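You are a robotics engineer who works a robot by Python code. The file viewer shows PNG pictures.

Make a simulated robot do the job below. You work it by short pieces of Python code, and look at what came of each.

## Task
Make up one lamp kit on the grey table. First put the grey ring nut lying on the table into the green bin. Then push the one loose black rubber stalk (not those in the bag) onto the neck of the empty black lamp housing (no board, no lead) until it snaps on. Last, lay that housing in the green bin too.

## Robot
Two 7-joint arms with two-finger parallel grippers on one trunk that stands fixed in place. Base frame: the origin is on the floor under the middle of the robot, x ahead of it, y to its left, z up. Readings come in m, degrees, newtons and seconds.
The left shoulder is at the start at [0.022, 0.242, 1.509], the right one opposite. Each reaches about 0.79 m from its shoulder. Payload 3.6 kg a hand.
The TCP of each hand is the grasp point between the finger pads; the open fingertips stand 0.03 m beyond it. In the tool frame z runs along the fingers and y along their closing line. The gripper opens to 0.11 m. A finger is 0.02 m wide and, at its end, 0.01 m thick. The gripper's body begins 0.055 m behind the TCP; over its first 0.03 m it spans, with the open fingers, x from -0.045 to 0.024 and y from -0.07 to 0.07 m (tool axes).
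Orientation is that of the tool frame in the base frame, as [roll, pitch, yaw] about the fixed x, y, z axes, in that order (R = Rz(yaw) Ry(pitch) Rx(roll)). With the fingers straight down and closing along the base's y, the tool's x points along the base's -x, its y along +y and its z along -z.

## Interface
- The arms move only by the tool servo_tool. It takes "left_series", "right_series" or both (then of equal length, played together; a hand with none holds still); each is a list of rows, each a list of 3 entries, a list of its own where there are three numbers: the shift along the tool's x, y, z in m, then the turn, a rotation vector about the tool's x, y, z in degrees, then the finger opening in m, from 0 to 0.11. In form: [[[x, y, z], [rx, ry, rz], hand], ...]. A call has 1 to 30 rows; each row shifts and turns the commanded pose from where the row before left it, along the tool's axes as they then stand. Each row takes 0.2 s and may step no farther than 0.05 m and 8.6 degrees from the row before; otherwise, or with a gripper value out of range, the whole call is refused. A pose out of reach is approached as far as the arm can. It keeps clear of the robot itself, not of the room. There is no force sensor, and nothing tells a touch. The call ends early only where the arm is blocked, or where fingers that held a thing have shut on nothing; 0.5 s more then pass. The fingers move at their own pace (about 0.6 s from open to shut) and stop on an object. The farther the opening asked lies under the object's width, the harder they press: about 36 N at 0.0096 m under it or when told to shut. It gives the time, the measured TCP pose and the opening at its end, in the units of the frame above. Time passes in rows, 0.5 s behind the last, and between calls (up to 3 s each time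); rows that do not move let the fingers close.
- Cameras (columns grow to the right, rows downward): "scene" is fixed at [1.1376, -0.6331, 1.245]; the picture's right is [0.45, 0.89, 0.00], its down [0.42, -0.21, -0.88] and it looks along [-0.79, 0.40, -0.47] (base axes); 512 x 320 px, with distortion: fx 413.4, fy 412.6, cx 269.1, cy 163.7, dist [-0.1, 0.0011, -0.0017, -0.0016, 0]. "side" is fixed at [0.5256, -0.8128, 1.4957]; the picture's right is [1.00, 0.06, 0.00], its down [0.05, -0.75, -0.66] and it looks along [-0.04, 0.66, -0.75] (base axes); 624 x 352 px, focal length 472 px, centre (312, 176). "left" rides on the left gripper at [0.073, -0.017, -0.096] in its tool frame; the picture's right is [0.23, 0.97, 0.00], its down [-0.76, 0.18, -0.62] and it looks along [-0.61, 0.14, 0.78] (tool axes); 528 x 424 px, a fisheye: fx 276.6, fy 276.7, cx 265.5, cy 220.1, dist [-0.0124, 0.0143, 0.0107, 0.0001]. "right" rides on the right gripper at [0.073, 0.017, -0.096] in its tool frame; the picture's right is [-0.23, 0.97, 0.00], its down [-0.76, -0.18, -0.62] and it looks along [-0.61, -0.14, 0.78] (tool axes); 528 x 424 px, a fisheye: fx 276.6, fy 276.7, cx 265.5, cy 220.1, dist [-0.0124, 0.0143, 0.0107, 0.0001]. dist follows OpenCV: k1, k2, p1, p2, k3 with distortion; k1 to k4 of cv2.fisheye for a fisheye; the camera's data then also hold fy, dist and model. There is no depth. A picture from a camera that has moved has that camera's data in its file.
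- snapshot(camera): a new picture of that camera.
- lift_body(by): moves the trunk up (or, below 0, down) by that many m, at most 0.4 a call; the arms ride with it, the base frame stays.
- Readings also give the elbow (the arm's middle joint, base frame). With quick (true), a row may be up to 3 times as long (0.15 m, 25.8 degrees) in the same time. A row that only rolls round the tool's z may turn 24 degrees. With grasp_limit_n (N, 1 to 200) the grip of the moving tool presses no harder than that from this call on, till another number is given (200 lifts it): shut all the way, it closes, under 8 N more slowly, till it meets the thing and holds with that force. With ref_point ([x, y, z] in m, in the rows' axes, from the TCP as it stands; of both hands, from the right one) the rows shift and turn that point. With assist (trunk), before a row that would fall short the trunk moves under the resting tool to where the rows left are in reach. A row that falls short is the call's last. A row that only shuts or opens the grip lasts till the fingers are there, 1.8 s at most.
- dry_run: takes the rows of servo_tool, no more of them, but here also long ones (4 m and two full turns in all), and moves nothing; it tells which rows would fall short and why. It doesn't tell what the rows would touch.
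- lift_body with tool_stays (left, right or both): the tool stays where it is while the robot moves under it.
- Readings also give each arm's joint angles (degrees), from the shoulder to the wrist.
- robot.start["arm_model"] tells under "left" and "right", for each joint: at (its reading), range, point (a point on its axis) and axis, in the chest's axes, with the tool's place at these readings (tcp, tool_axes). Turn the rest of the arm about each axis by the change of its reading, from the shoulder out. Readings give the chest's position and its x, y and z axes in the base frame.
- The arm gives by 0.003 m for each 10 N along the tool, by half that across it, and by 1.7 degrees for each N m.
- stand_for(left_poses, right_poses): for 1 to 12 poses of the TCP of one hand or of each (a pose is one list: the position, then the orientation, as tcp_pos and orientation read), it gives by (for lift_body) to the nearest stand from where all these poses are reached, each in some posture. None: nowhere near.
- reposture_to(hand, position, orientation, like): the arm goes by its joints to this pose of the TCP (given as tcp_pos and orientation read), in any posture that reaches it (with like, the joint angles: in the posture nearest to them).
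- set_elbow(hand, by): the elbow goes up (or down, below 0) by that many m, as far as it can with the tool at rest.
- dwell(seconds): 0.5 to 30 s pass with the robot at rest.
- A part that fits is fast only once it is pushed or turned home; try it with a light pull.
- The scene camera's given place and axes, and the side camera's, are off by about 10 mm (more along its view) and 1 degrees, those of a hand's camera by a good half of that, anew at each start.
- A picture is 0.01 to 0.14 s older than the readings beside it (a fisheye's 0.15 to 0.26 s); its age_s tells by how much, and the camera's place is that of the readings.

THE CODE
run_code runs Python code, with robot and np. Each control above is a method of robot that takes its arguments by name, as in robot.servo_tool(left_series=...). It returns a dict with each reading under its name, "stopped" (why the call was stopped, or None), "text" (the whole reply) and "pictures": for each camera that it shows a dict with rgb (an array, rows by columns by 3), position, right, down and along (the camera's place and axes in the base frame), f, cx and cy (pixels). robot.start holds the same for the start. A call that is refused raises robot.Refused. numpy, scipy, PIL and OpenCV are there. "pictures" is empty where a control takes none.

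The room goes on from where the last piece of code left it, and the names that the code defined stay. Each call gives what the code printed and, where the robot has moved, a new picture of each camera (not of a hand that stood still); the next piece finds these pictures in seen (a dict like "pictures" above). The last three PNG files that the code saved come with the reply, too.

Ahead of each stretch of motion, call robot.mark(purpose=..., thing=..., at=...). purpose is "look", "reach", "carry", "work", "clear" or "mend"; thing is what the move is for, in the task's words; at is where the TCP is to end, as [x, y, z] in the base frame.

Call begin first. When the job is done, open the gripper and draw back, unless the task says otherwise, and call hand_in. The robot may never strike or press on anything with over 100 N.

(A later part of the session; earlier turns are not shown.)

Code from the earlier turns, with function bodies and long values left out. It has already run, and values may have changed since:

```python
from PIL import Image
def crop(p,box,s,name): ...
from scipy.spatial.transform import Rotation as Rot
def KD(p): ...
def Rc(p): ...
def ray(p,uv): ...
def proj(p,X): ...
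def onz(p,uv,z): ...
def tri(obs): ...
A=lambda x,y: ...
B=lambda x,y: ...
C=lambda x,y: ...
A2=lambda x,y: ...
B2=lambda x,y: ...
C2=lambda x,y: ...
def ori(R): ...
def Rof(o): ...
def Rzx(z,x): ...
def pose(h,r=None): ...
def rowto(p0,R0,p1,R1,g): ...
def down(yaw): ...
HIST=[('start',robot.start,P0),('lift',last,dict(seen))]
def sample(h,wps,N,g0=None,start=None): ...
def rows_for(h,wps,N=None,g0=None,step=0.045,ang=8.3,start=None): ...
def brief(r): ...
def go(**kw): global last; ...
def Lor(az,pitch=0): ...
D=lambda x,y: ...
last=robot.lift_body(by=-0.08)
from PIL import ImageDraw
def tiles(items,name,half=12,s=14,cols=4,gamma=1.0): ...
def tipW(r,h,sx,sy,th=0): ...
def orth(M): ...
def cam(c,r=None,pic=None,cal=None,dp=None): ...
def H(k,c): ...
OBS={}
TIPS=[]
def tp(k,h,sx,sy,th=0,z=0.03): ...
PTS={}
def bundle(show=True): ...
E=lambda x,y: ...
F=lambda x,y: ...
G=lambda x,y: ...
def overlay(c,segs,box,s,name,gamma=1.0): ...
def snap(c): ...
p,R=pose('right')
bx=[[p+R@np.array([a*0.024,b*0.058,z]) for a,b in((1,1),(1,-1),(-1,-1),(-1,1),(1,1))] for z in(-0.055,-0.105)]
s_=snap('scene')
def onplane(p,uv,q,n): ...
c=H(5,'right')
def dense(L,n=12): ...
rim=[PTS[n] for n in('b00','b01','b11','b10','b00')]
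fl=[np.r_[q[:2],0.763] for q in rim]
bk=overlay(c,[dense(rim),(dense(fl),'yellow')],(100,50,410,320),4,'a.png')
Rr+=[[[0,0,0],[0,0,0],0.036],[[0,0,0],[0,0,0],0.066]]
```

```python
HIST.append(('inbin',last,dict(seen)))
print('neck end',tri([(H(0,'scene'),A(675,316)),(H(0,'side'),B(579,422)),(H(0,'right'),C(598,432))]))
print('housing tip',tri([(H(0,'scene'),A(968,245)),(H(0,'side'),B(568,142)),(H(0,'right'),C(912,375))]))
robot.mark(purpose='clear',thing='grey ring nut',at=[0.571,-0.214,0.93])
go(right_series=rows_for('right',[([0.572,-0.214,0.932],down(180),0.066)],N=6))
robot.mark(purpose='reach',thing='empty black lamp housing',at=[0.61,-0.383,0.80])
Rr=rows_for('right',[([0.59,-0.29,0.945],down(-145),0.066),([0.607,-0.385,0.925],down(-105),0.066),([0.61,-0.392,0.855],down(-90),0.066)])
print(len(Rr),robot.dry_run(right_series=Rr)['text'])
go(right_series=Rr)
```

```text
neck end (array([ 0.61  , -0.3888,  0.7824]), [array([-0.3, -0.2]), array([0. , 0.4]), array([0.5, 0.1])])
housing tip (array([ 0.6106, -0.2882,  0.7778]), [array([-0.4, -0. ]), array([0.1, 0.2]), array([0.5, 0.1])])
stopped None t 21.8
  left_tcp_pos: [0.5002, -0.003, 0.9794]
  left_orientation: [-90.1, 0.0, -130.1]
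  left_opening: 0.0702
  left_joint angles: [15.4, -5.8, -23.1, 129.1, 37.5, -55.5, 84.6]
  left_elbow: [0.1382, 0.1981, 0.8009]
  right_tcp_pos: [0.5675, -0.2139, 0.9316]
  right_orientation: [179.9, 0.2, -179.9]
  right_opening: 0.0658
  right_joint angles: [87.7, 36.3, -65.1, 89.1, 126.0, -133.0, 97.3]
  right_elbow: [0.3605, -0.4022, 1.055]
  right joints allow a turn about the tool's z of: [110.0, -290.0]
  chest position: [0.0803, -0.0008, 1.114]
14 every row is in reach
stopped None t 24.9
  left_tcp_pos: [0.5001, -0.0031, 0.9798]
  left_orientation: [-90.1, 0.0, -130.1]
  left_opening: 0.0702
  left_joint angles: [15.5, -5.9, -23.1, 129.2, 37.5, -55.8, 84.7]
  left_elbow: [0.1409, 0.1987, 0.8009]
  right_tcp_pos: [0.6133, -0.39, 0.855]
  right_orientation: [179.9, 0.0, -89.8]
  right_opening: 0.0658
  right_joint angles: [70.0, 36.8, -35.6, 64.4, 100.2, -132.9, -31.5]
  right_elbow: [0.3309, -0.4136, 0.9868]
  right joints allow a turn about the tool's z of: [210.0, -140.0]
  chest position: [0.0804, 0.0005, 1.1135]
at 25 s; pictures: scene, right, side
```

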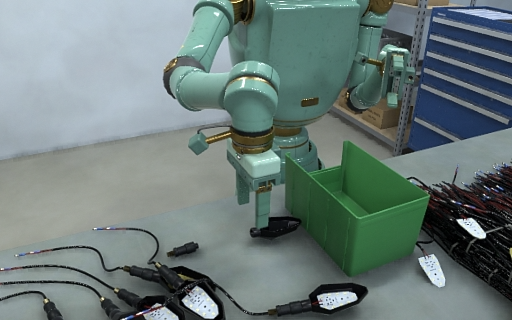

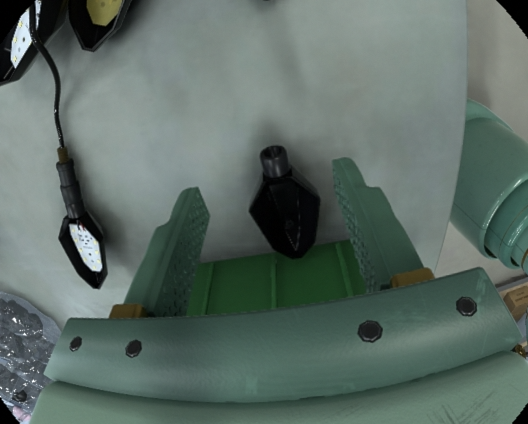

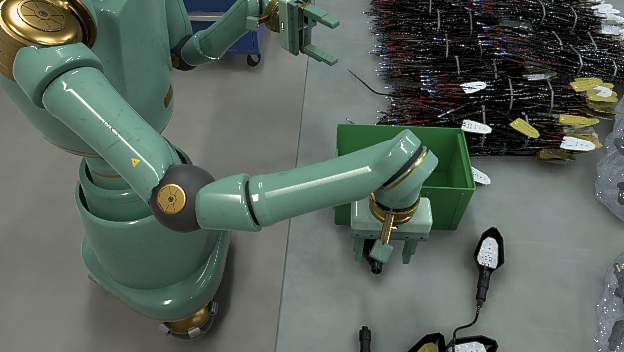

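```python
print(snap('right')['text'])
def look(name,cams=('right','scene','side'),n=4):
    global last
    last=robot.dwell(seconds=0.5)
    P={}
    for c in cams:
        L=[snap(c)['pictures'][c] for i in range(n)]
        q=dict(L[-1]); q['f32']=np.mean([a['rgb'].astype(float) for a in L],0); q['rgb']=np.round(q['f32']).astype(np.uint8); P[c]=q
    HIST.append((name,last,P))
    print(len(HIST)-1,name,[ (last[h+'_tcp_pos'],last[h+'_orientation'],last[h+'_opening']) for h in('left','right')])
    return len(HIST)-1
k=look('overneck')
bkA=overlay(H(k,'right'),[],(235,135,335,270),9,'a.png',gamma=0.5)
bkB=overlay(H(k,'scene'),[],(240,205,310,250),16,'b.png',gamma=0.5)
bkC=overlay(H(k,'right'),[],(45,140,120,295),8,'c.png',gamma=0.5)
```

```text
taken
7 overneck [([0.5001, -0.0031, 0.9797], [-90.1, 0.0, -130.1], 0.0702), ([0.6132, -0.3902, 0.8553], [179.9, 0.0, -89.9], 0.0658)]
at 25 s; pictures: scene, side, a.png, b.png, c.png
```

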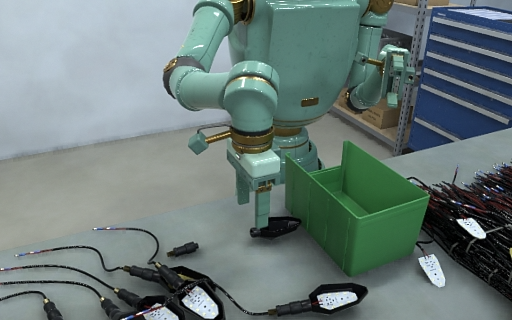

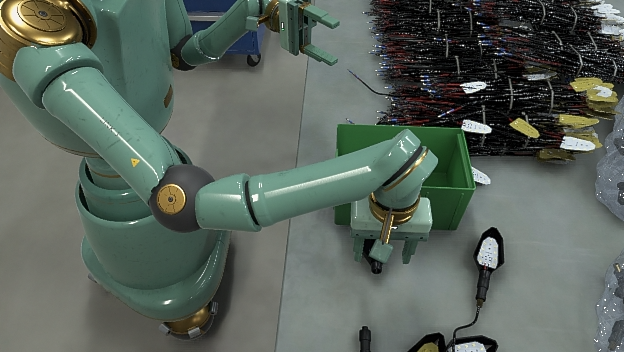

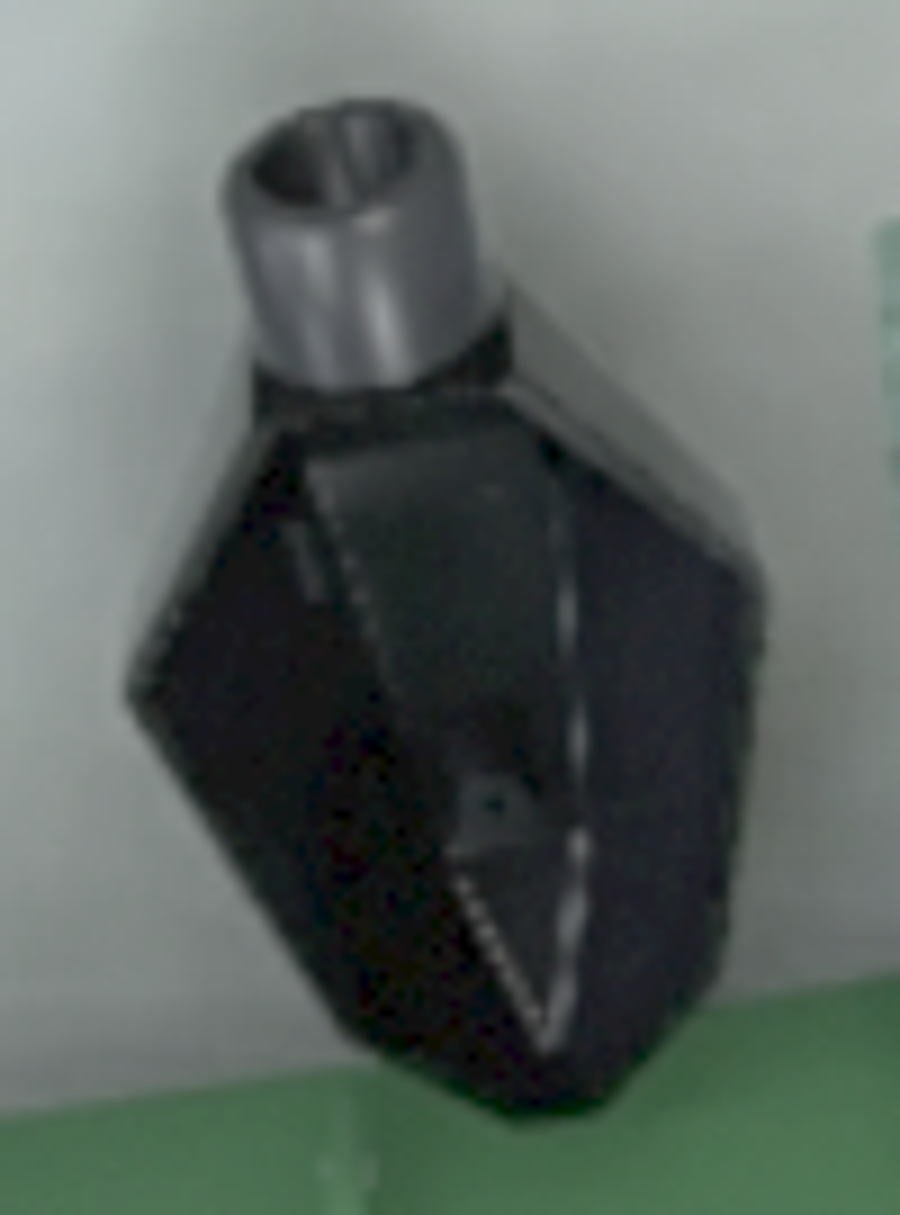

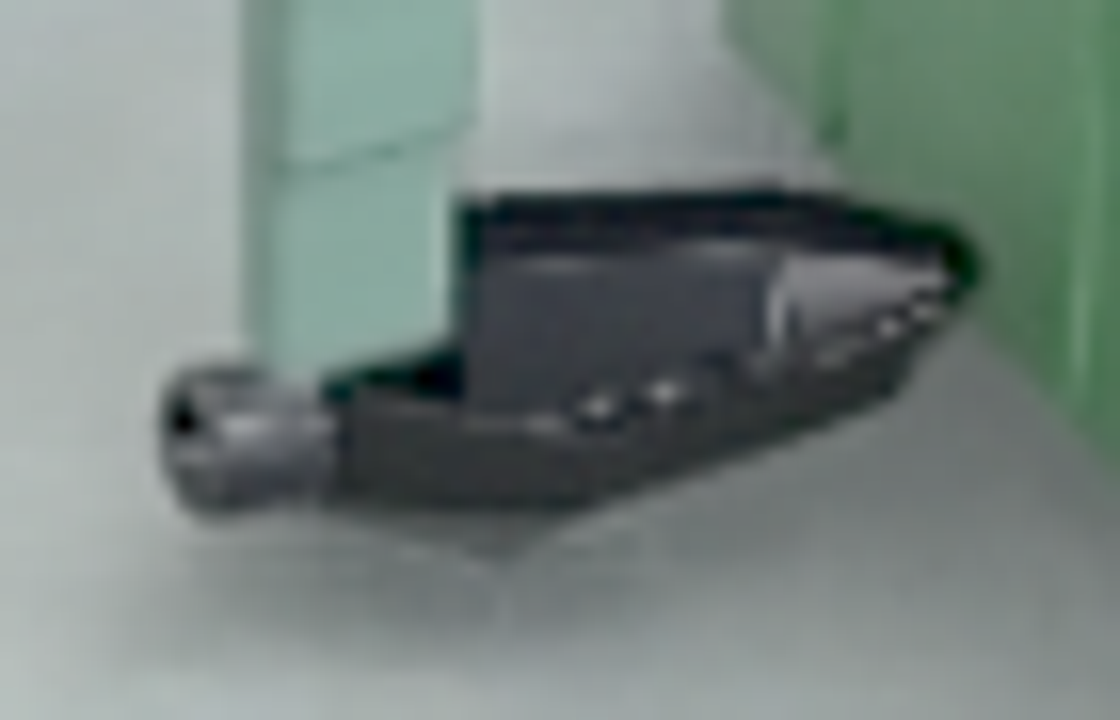

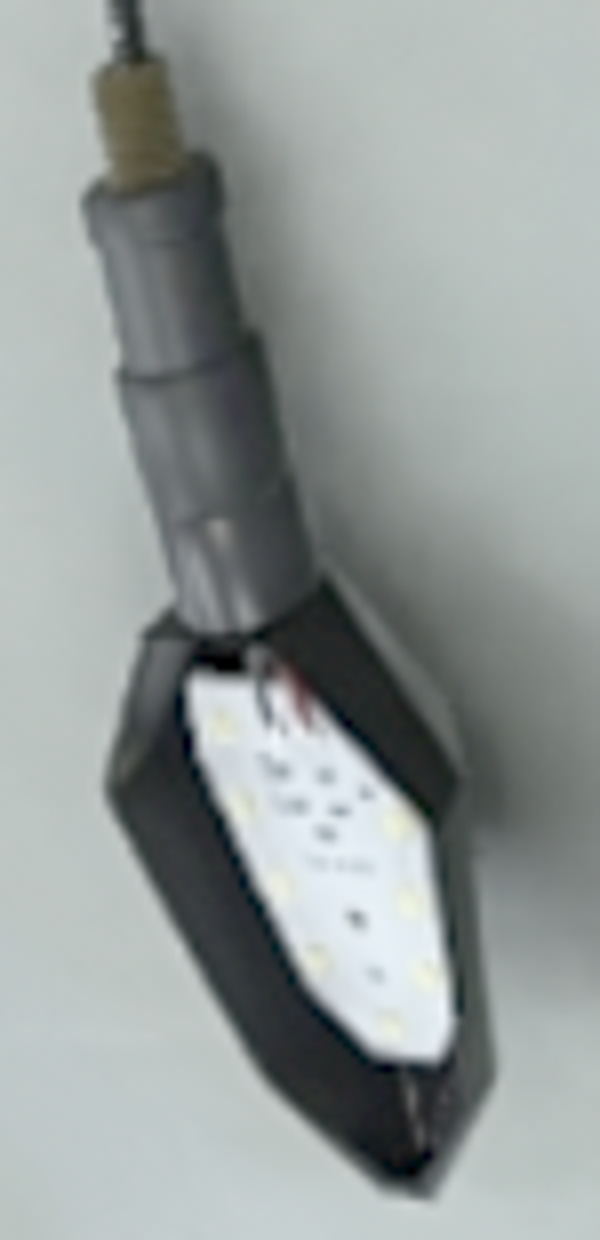

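```python
OBS['neck']=[(0,'scene',A(675,316)),(0,'side',B(579,422)),(0,'right',C(598,432)),(7,'right',bkA(335,160))]
OBS['htip']=[(0,'scene',A(968,245)),(0,'side',B(568,142)),(0,'right',C(912,375)),(7,'right',bkA(562,1118))]
OBS['hw+']=[(0,'side',B(666,300)),(0,'right',C(731,476)),(7,'right',bkA(126,695)),(2,'right',(315+49.2-.5,195+54.3-.5))]
OBS['hw-']=[(0,'side',B(491,298)),(0,'scene',A(750,224)),(7,'right',bkA(765,590))]
OBS['hs+']=[(0,'side',B(627,186)),(7,'right',bkA(340,1032))]
OBS['hs-']=[(0,'side',B(513,184)),(7,'right',bkA(722,975)),(0,'scene',A(895,217))]
OBS['hn+']=[(7,'right',bkA(258,418)),(2,'right',(315+31.0-.5,195+49.5-.5))]
TIPS.append((7,'right','right',tp(7,'right',1,1),bkA(878,222)))
bundle()
def circ(c,a,r,n=40):
    a=np.array(a,float);a/=np.linalg.norm(a);u=np.cross(a,[0.01,0.02,1]);u/=np.linalg.norm(u);v=np.cross(a,u);t=np.linspace(0,2*np.pi,n)
    return np.array(c)+r*(np.outer(np.cos(t),u)+np.outer(np.sin(t),v))
n0=PTS['neck']; ax=np.array([0.005,1,0])
S=[circ(n0,ax,0.009),circ(n0,ax,0.006),circ(n0+ax*0.014,ax,0.009),([PTS[n] for n in('hn+','hw+','hs+','htip','hs-','hw-')],'yellow')]
overlay(H(7,'right'),S,(235,135,335,270),9,'a.png',gamma=0.5)
overlay(H(0,'scene'),S,(240,205,310,250),16,'b.png',gamma=0.5)
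overlay(H(3,'right'),S,(330,250,400,305),14,'c.png',gamma=0.5)
```

```text
scene [10.5528  3.2873 -4.5394] [ 0.9063 -0.6444  0.5761] sd [2.5 3.3 2.9]
side [  1.6081  10.7065 -11.1575] [-0.1151  0.1965 -0.4156] sd [3.4 2.6 2.5]
right [-2.8301 -1.3815 10.3254] [ 0.1894  0.4054 -0.2423] sd [0.3 0.4 0.4]
left [-2.3472  0.3041  0.8519] [-0.3481 -0.0908 -0.4604] sd [0.5 0.6 0.5]
nut [ 0.5099 -0.455   0.7789] [0.6 0.5 0.9]
brass [ 0.588 -0.539  0.767] [0.9 0.7 1. ]
spig [ 0.5897 -0.4837  0.7686] [0.7 0.6 1. ]
b00 [ 0.535  -0.2845  0.8834] [0.5 0.6 0.7]
b01 [ 0.5353 -0.1408  0.884 ] [0.5 0.5 0.7]
b10 [ 0.7653 -0.2874  0.8844] [1.  1.2 1.2]
b11 [ 0.7656 -0.1425  0.8843] [1.  1.1 1.2]
bb00 [ 0.5381 -0.2826  0.7617] [0.9 0.8 1.1]
lip1 [ 0.5343 -0.1504  0.8848] [0.5 0.5 0.7]
neck [ 0.61   -0.3894  0.781 ] [0.5 0.6 1.1]
htip [ 0.6096 -0.288   0.777 ] [0.6 0.8 1. ]
hw+ [ 0.6349 -0.3515  0.7863] [0.6 0.7 1.1]
hw- [ 0.5852 -0.352   0.788 ] [0.6 1.  1.3]
hs+ [ 0.6276 -0.3041  0.7775] [1.1 4.9 5.4]
hs- [ 0.5926 -0.3058  0.7802] [0.6 1.3 1.4]
hn+ [ 0.6189 -0.3747  0.7884] [0.6 0.7 1.3]
[(('spig', 0, 'scene'), [1.0, 0.4]), (('spig', 0, 'side'), [0.0, -0.9]), (('hw+', 0, 'side'), [-0.2, 0.8]), (('tipright', 5, 'right'), [-0.9, -0.3])]
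at 25 s; pictures: a.png, b.png, c.png
```

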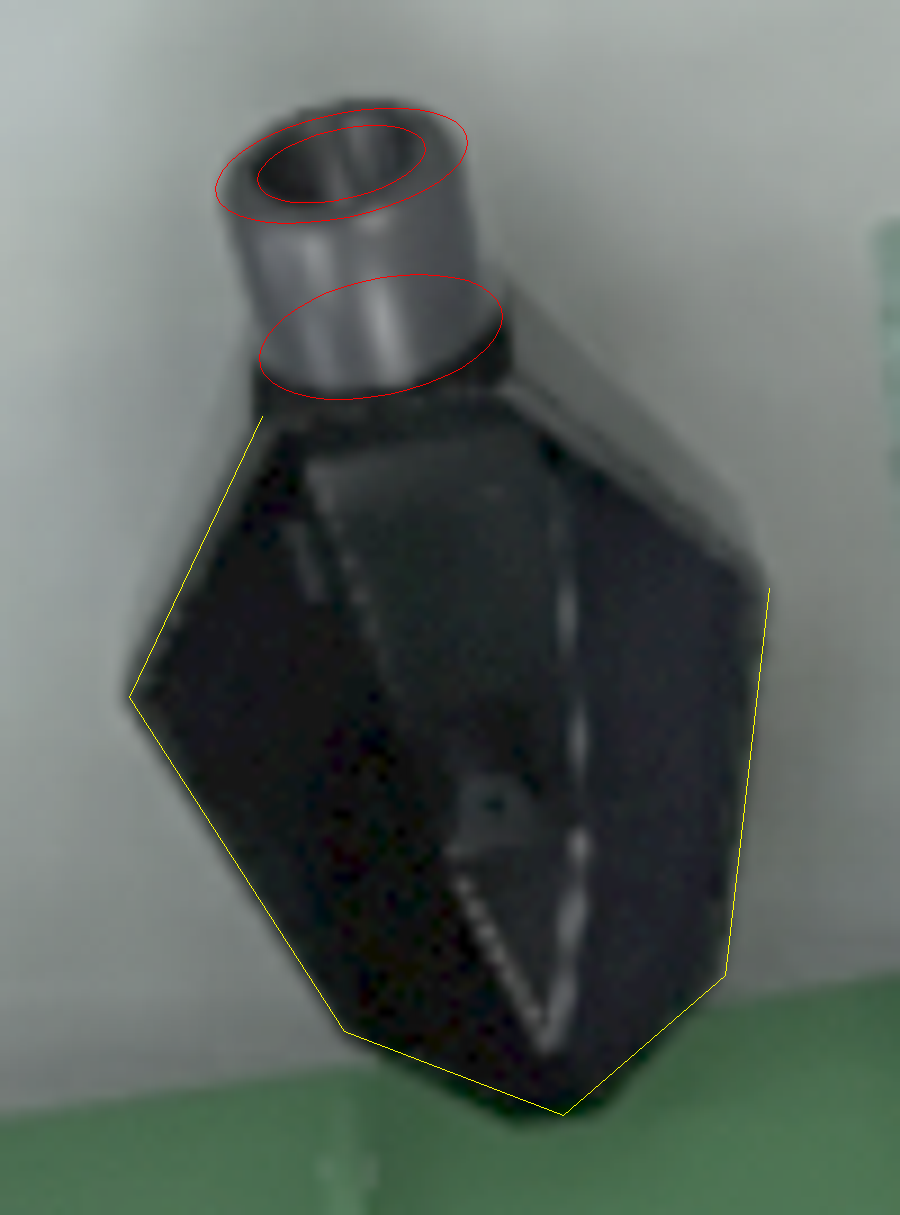

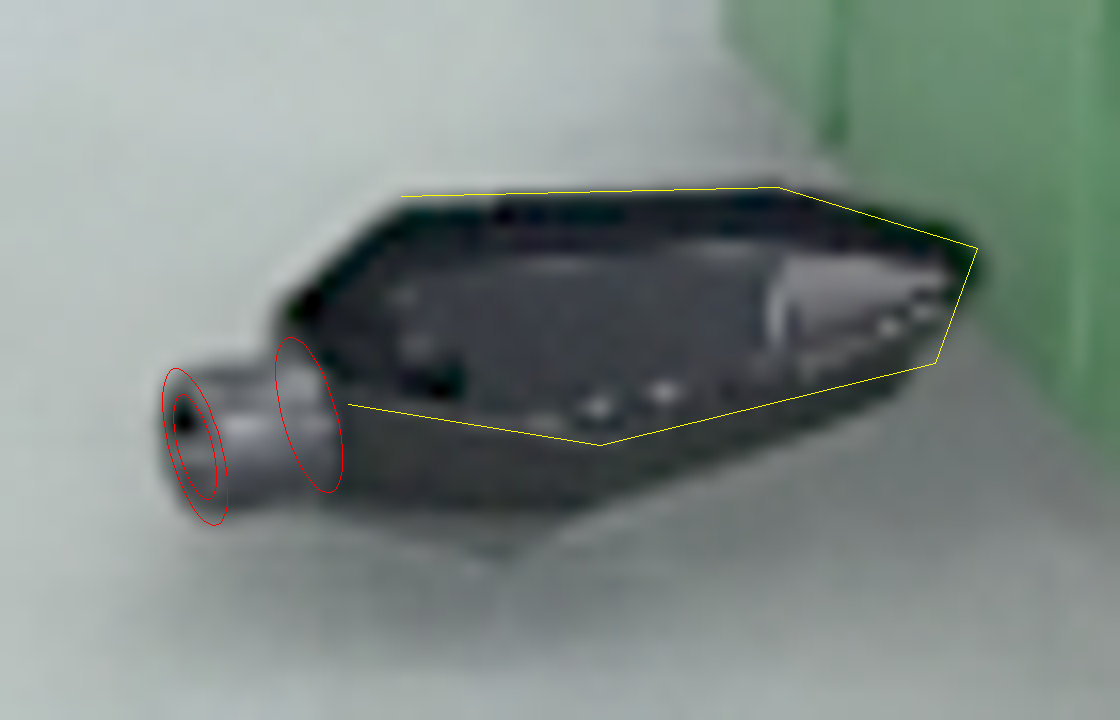

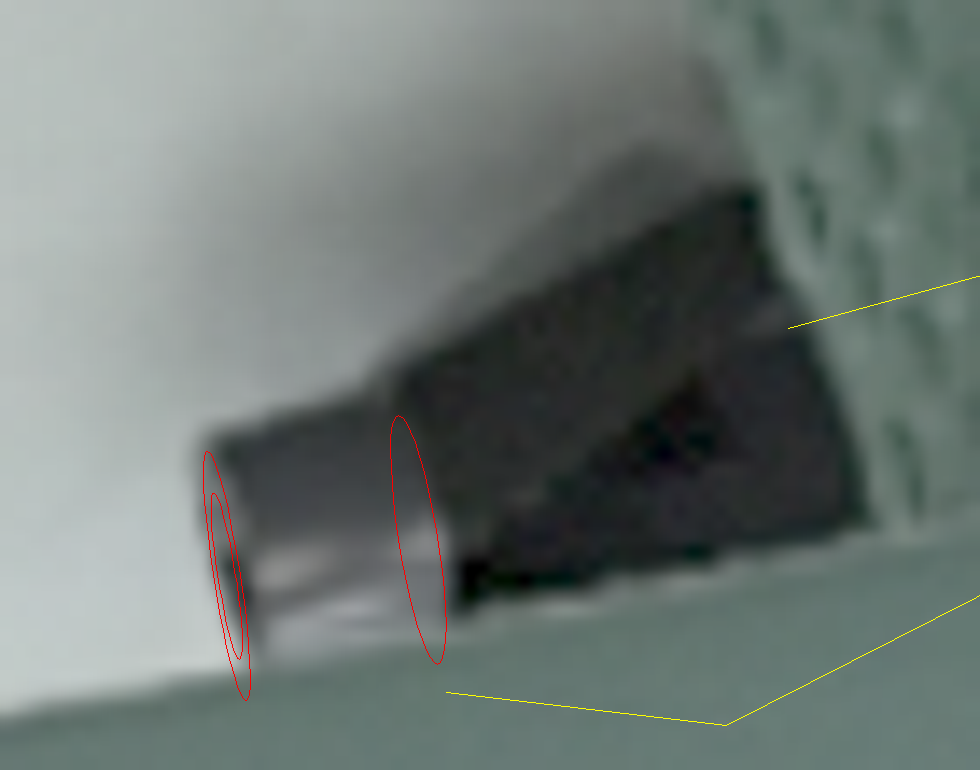

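```python
CMD={'right':pose('right'),'left':pose('left')}; GR={'right':0.066,'left':0.07}
def plan(h,wps,N=None,**kw): return rows_for(h,wps,N,g0=GR[h],start=CMD[h],**kw)
def run(**kw):
    r=go(**kw)
    for h in('left','right'):
        for row in kw.get(h+'_series',[]):
            p,R=CMD[h]; CMD[h]=(p+R@np.array(row[0]),R@Rot.from_rotvec(row[1],degrees=True).as_matrix()); GR[h]=row[2]
        p,R=pose(h); print('  err',h,np.round((p-CMD[h][0])*1000,1),np.round(Rot.from_matrix(R@CMD[h][1].T).as_rotvec(degrees=True),2))
    return r
def hold(g): return [[0,0,0],[0,0,0],g]
t=np.radians(8.5); xn=np.array([0,-np.cos(t),np.sin(t)]); Rg=Rzx([0,-np.sin(t),-np.cos(t)],xn)
n0=np.array([0.610,-0.3892,0.7805])
pg=n0-0.002*xn-0.019*Rg[:,2]; print(pg)
robot.mark(purpose='reach',thing='empty black lamp housing',at=pg.tolist())
Rr=plan('right',[(pg-0.025*Rg[:,2],Rg,0.045),(pg,Rg,0.04)],N=6)+[hold(0.0)]
run(right_series=Rr,grasp_limit_n=30)
```

```text
[ 0.61   -0.3844  0.799 ]
stopped None t 27.8
  left_tcp_pos: [0.5001, -0.003, 0.9798]
  left_orientation: [-90.1, 0.0, -130.1]
  left_opening: 0.0702
  left_joint angles: [15.5, -5.9, -23.1, 129.2, 37.5, -55.8, 84.7]
  left_elbow: [0.1409, 0.1987, 0.8009]
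  right_tcp_pos: [0.609, -0.386, 0.799]
  right_orientation: [-179.9, -8.7, -90.0]
  right_opening: 0.0171
  right_joint angles: [64.9, 34.7, -39.5, 65.7, 86.3, -124.6, -33.5]
  right_elbow: [0.323, -0.4044, 0.9629]
  right joints allow a turn about the tool's z of: [210.0, -130.0]
  chest position: [0.0803, 0.0006, 1.1135]
  err left [0.  0.1 0.1] [0. 0. 0.]
  err right [-1.  -1.6  0. ] [-0.2  -0.1   0.01]
at 28 s; pictures: scene, right, side
```

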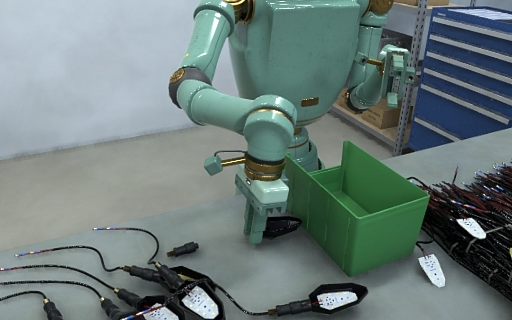

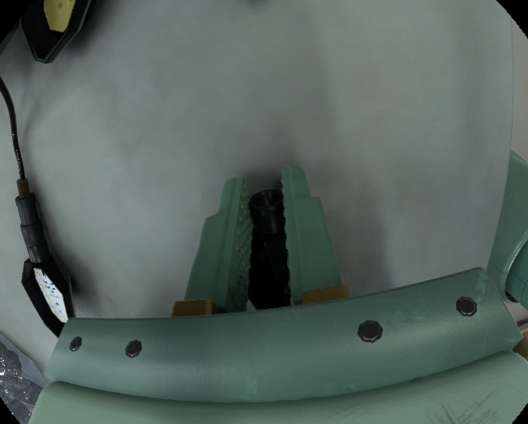

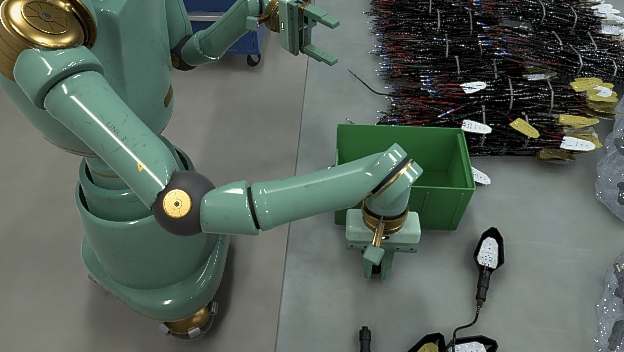

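```python
HIST.append(('neckgrip',last,dict(seen)))
M=np.array([0.575,-0.22,0.97]); RL=Lor(-40); RR=down(-130)
pR=M+0.037*RR[:,0]-0.019*RR[:,2]; pL=M+np.array([0,0,-0.006])
p,R=CMD['right']
Rr=plan('right',[(p+[-0.003,-0.015,0.04],R,0.0),([0.59,-0.375,0.965],down(-108),0.0),(pR,RR,0.0)],N=12)
Lr=plan('left',[(pL-0.08*RL[:,2],RL,0.06)],N=12)
print(pR,robot.dry_run(right_series=Rr,left_series=Lr)['text'])
print(robot.dry_run(right_series=Rr+[hold(0.0)]*2,left_series=Lr+[[[0,0,0.04],[0,0,0],0.06]]*2)['text'])
```

```text
[ 0.5512 -0.2483  0.989 ] every row is in reach
every row is in reach
at 28 s; pictures: scene, side
```

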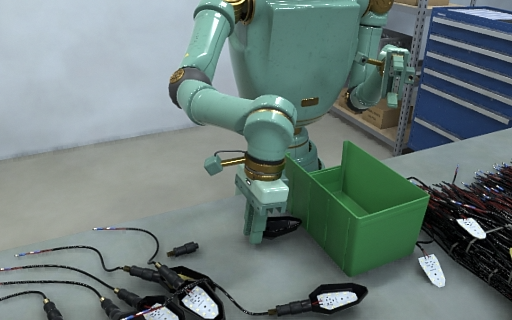

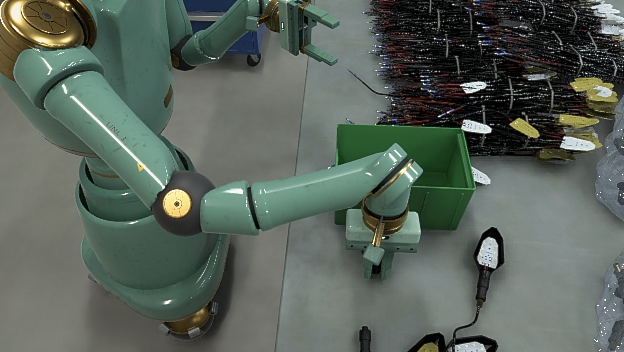

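```python
def trace(h,rows,q):
    p,R=CMD[h]; out=[]
    for row in rows:
        p=p+R@np.array(row[0]); R=R@Rot.from_rotvec(row[1],degrees=True).as_matrix(); out.append(p+R@np.array(q))
    return np.array(out)
T=trace('right',Rr,[-0.101,0,0.015]); print(T)
assert all((t[1]<-0.289) or t[2]>0.91 for t in T)
robot.mark(purpose='carry',thing='empty black lamp housing',at=pR.tolist())
run(right_series=Rr,left_series=Lr)
k=look('meet',('left','right','scene','side'))
```

```text
[[ 0.6096 -0.2899  0.7751]
 [ 0.6084 -0.2984  0.793 ]
 [ 0.6092 -0.3009  0.8259]
 [ 0.6136 -0.2971  0.8667]
 [ 0.6172 -0.2911  0.907 ]
 [ 0.62   -0.2837  0.9387]
 [ 0.6223 -0.275   0.9539]
 [ 0.6232 -0.2577  0.9623]
 [ 0.6222 -0.2316  0.9689]
 [ 0.6195 -0.1994  0.9729]
 [ 0.6171 -0.1782  0.9739]
 [ 0.6161 -0.171   0.974 ]]
stopped stopped in row 6 (right hand): the held thing left the tool; the commanded pose is now the measured one t 29.6
  left_tcp_pos: [0.5058, -0.083, 0.9713]
  left_orientation: [-90.1, -0.2, -130.0]
  left_opening: 0.0641
  left_joint angles: [21.2, -8.0, -36.2, 118.3, 16.9, -46.6, 97.3]
  left_elbow: [0.1674, 0.1804, 0.811]
  right_tcp_pos: [0.5949, -0.3846, 0.951]
  right_orientation: [-179.7, -1.5, -104.8]
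  right_opening: 0.0004
  right_joint angles: [84.2, 45.4, -51.0, 73.8, 124.5, -143.6, 1.2]
  right_elbow: [0.3259, -0.4502, 1.0522]
  left joints allow a turn about the tool's z of: [360.0, 0.0]
  right joints allow a turn about the tool's z of: [190.0, -180.0]
  chest position: [0.0802, 0.0004, 1.114]
  stopped in row 6 (right hand): the held thing left the tool; the commanded pose is now the measured one
  err left [-7.9 85.6  7.3] [-0.09  0.21 -0.  ]
  err right [  43.7 -136.3  -38. ] [-1.48  0.43 25.2 ]
9 meet [([0.5059, -0.0828, 0.9713], [-90.1, -0.1, -130.0], 0.0641), ([0.595, -0.3844, 0.9511], [-179.8, -1.5, -104.8], 0.0004)]
at 30 s; pictures: scene, right, left, side
```

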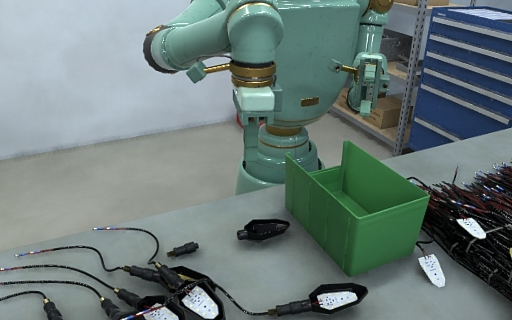

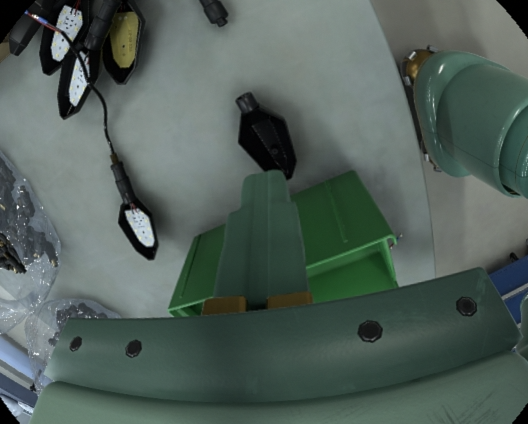

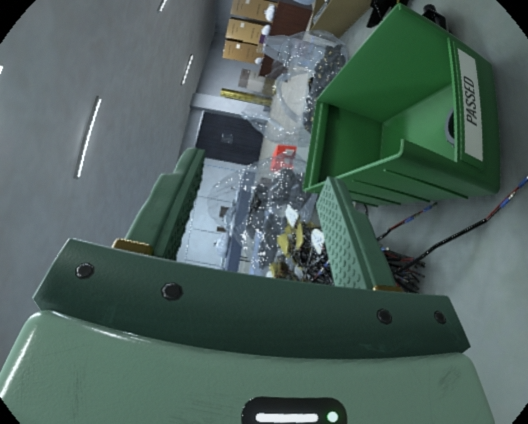

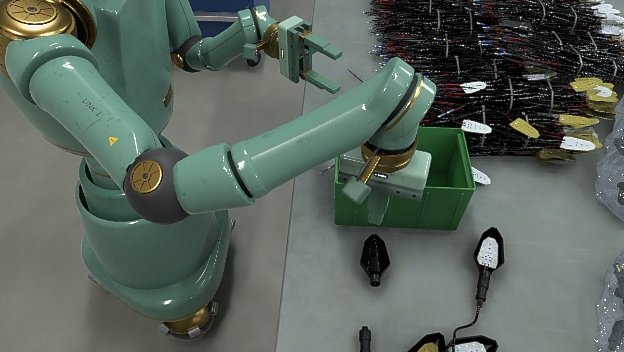

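```python
CMD={'right':pose('right'),'left':pose('left')}; GR={'right':0.0,'left':0.064}
c=H(8,'right'); p,R=pose('right',HIST[8][1])
pads=[([p+R@np.array([a*0.01,s*0.00855,z]) for a,z in((1,0),(1,0.03),(-1,0.03),(-1,0))],'cyan') for s in(1,-1)]
overlay(c,[circ(n0,xn,0.0088),circ(n0-0.014*xn,xn,0.0088)]+pads,(215,150,325,270),9,'a.png',gamma=0.5)
overlay(H(8,'scene'),[circ(n0,xn,0.0088),circ(n0-0.014*xn,xn,0.0088),([PTS[n] for n in('hn+','hw+','hs+','htip','hs-','hw-')],'yellow')]+pads,(235,200,310,250),15,'b.png',gamma=0.5)
bkA=overlay(H(9,'right'),[],(225,85,310,185),11,'c.png',gamma=0.5)
```

```text
at 30 s; pictures: a.png, b.png, c.png
```

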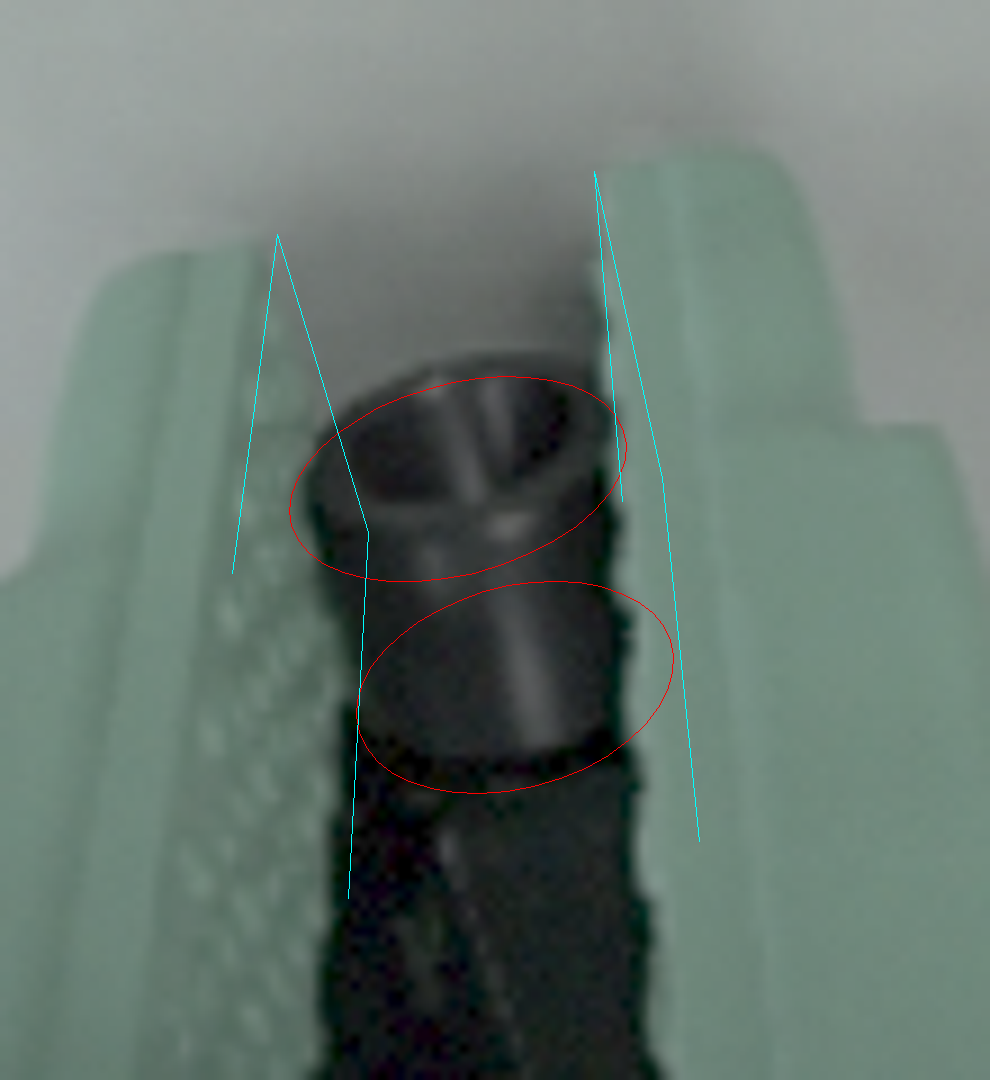

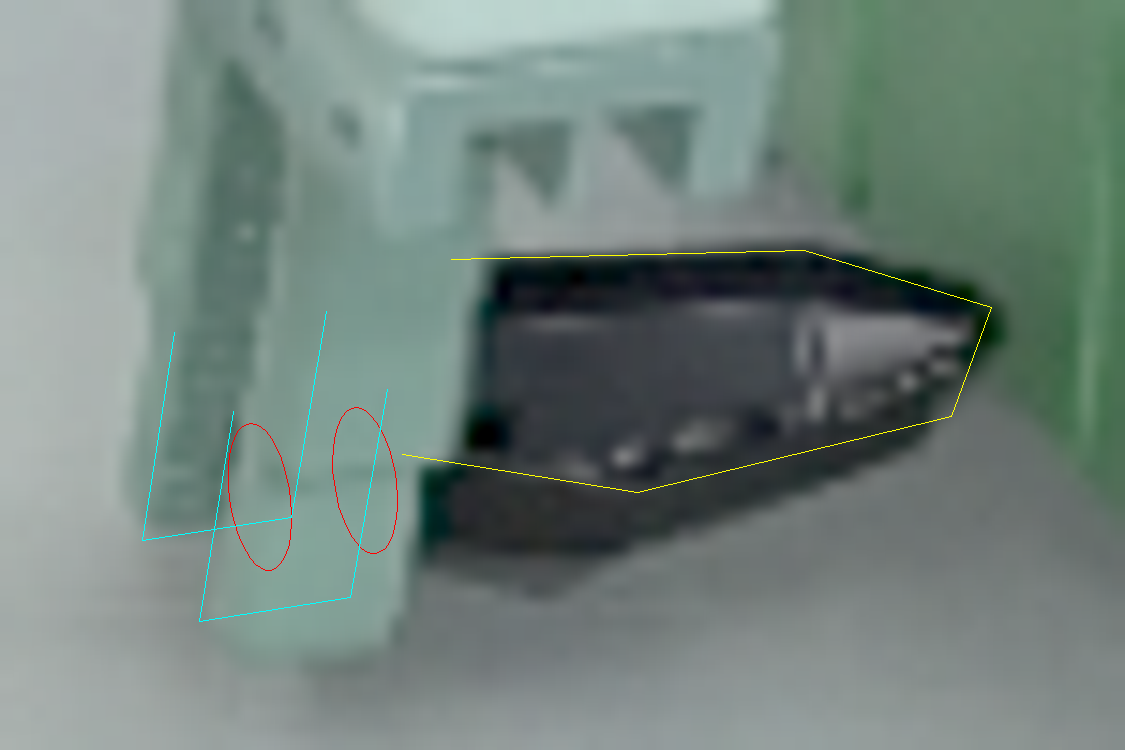

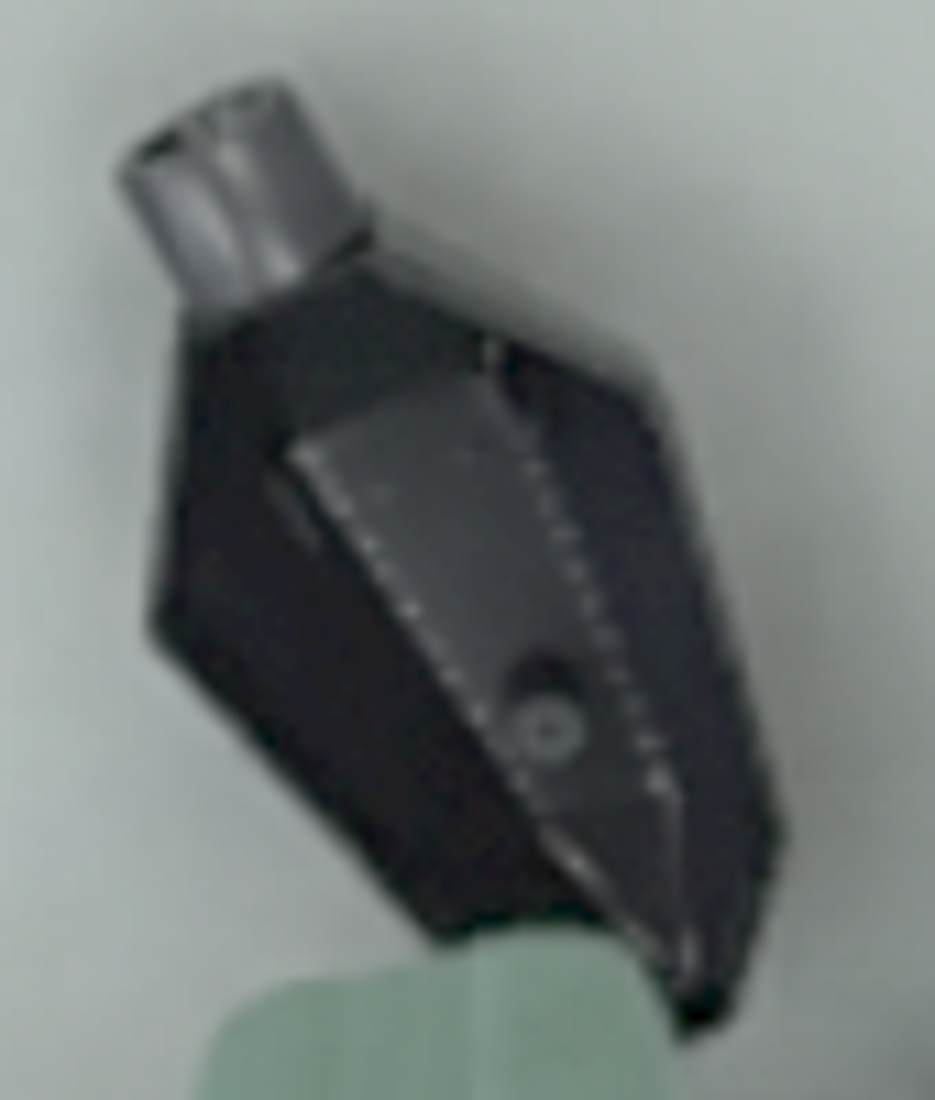

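```python
bkB=overlay(H(9,'scene'),[],(228,208,300,250),16,'a.png',gamma=0.5)
bkC=overlay(H(9,'side'),[],(350,225,400,295),14,'b.png',gamma=0.5)
overlay(H(9,'right'),[],(0,0,170,270),5,'c.png',gamma=0.5)
```

```text
at 30 s; pictures: a.png, b.png, c.png
```

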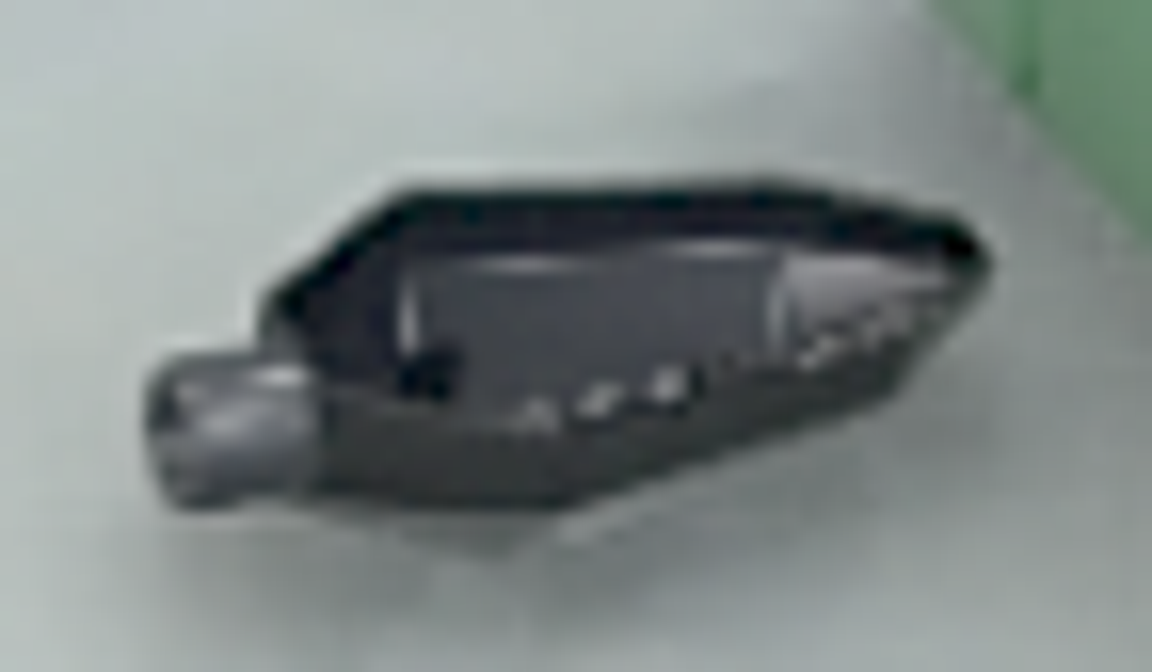

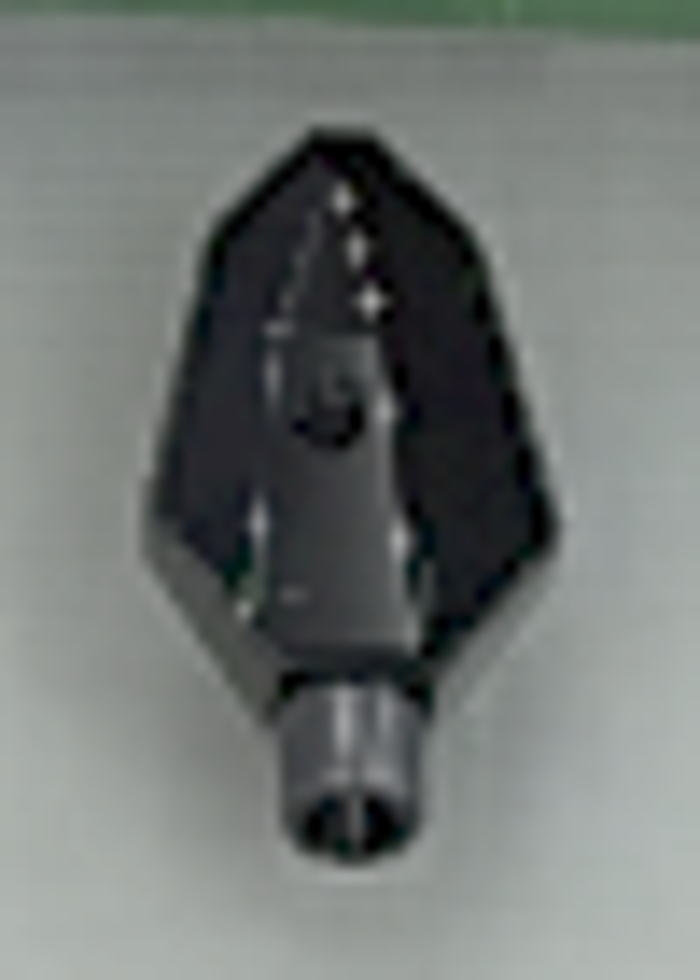

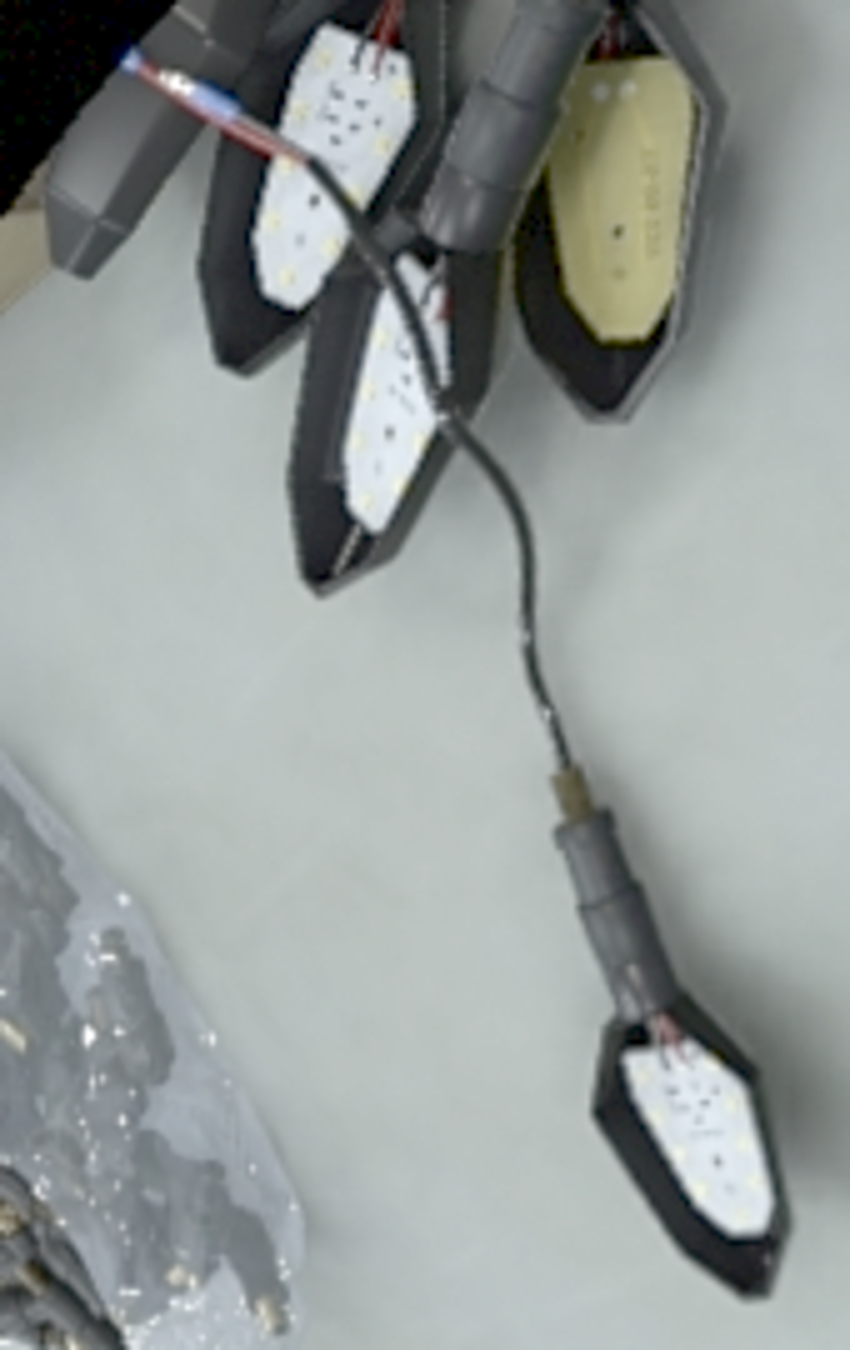

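```python
OBS['neck2']=[(9,'right',bkA(200,125)),(9,'scene',bkB(172,438)),(9,'side',bkC(352,818))]
OBS['htip2']=[(9,'right',bkA(706,1033)),(9,'scene',bkB(980,240)),(9,'side',bkC(342,128))]
OBS['hw+2']=[(9,'right',bkA(146,632)),(9,'side',bkC(560,512))]
OBS['hw-2']=[(9,'right',bkA(648,398)),(9,'scene',bkB(402,186)),(9,'side',bkC(145,505))]
OBS['hs+2']=[(9,'right',bkA(435,952)),(9,'side',bkC(480,238))]
OBS['hs-2']=[(9,'right',bkA(782,845)),(9,'scene',bkB(785,176)),(9,'side',bkC(207,238))]
bundle()
print('ridge',onz(H(9,'scene'),bkB(510,558),0.76),'crease',onplane(H(9,'scene'),bkB(578,510),PTS['hw+2'],[1,0,0]),onplane(H(9,'scene'),bkB(893,400),PTS['hs+2'],[1,0,0]))
for uv in((298,447),(487,365),(540,825),(672,790)): print(onz(H(9,'right'),bkA(*uv),0.762))
for gap in (0.003,0.005,0.008):
    pR=M-(0.02+gap)*RR[:,0]+[0,0,0.021]; pL=M+np.array([0,0,-0.005])
    Rr=plan('right',[(pR,RR,0.045)],N=10); Lr=plan('left',[(pL-0.08*RL[:,2],RL,0.055)],N=10)
    print(gap,robot.dry_run(right_series=Rr+[hold(0.045)]*3+[hold(0.06),[[0,0,-0.04],[0,0,0],0.06]],left_series=Lr+[[[0,0,0.04],[0,0,0],0.055]]*2+[hold(0.028)]*3)['text'])
c=H(9,'right'); p,R=pose('right',HIST[9][1])
bkD=overlay(c,[([p+R@np.array([0.01,0,z]) for z in(0.03,-0.04)],'cyan')],(215,160,315,320),7,'a.png',gamma=0.8)
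```

```text
scene [10.9626  3.5906 -4.6486] [ 0.9075 -0.633   0.6032] sd [2.5 3.2 2.9]
side [  1.8359  10.3573 -11.2344] [-0.0906  0.2052 -0.4113] sd [3.4 2.6 2.4]
right [-2.8398 -1.4623 10.2609] [ 0.1536  0.4217 -0.2496] sd [0.3 0.4 0.4]
left [-2.2996  0.3142  0.8806] [-0.3471 -0.1137 -0.4539] sd [0.5 0.6 0.5]
nut [ 0.51   -0.4549  0.7787] [0.6 0.5 0.9]
brass [ 0.5881 -0.539   0.7668] [0.9 0.7 1. ]
spig [ 0.5898 -0.4836  0.7684] [0.7 0.6 0.9]
b00 [ 0.535  -0.2845  0.8833] [0.5 0.6 0.7]
b01 [ 0.5353 -0.1407  0.884 ] [0.5 0.5 0.7]
b10 [ 0.7654 -0.2873  0.8844] [0.9 1.1 1.2]
b11 [ 0.7657 -0.1424  0.8843] [1.  1.1 1.2]
bb00 [ 0.5382 -0.2825  0.7616] [0.8 0.8 1.1]
lip1 [ 0.5343 -0.1503  0.8848] [0.5 0.5 0.7]
neck [ 0.6101 -0.3893  0.7809] [0.5 0.6 1.1]
htip [ 0.6097 -0.2879  0.7769] [0.6 0.8 1. ]
hw+ [ 0.635  -0.3514  0.7862] [0.6 0.7 1.1]
hw- [ 0.5852 -0.3519  0.7879] [0.5 0.9 1.3]
hs+ [ 0.6277 -0.304   0.7773] [1.1 4.8 5.4]
hs- [ 0.5926 -0.3057  0.7801] [0.6 1.2 1.4]
hn+ [ 0.619  -0.3746  0.7883] [0.6 0.7 1.2]
neck2 [ 0.6068 -0.4134  0.7813] [0.6 0.6 1.3]
htip2 [ 0.6081 -0.3127  0.7778] [0.6 0.9 1.3]
hw+2 [ 0.6306 -0.3785  0.7946] [1.  1.3 3.3]
hw-2 [ 0.5836 -0.3759  0.7885] [0.6 0.7 1.3]
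hs+2 [ 0.6229 -0.3403  0.7955] [1.2 2.4 4.7]
hs-2 [ 0.592  -0.3301  0.7813] [0.6 0.9 1.4]
[(('spig', 0, 'scene'), [1.0, 0.5]), (('spig', 0, 'side'), [0.0, -0.9]), (('hw+', 0, 'side'), [-0.3, 0.8]), (('hw-2', 9, 'side'), [0.9, -0.0]), (('hs-2', 9, 'side'), [0.6, -1.0]), (('tipright', 5, 'right'), [-1.0, -0.3])]
ridge [ 0.618  -0.3777  0.76  ] crease [ 0.6306 -0.3754  0.7754] [ 0.6229 -0.3317  0.7709]
[ 0.6177 -0.3791  0.762 ]
[ 0.5983 -0.3781  0.762 ]
[ 0.6155 -0.3336  0.762 ]
[ 0.6021 -0.3311  0.762 ]
0.003 every row is in reach
0.005 every row is in reach
0.008 every row is in reach
at 30 s; pictures: scene, side, a.png
```

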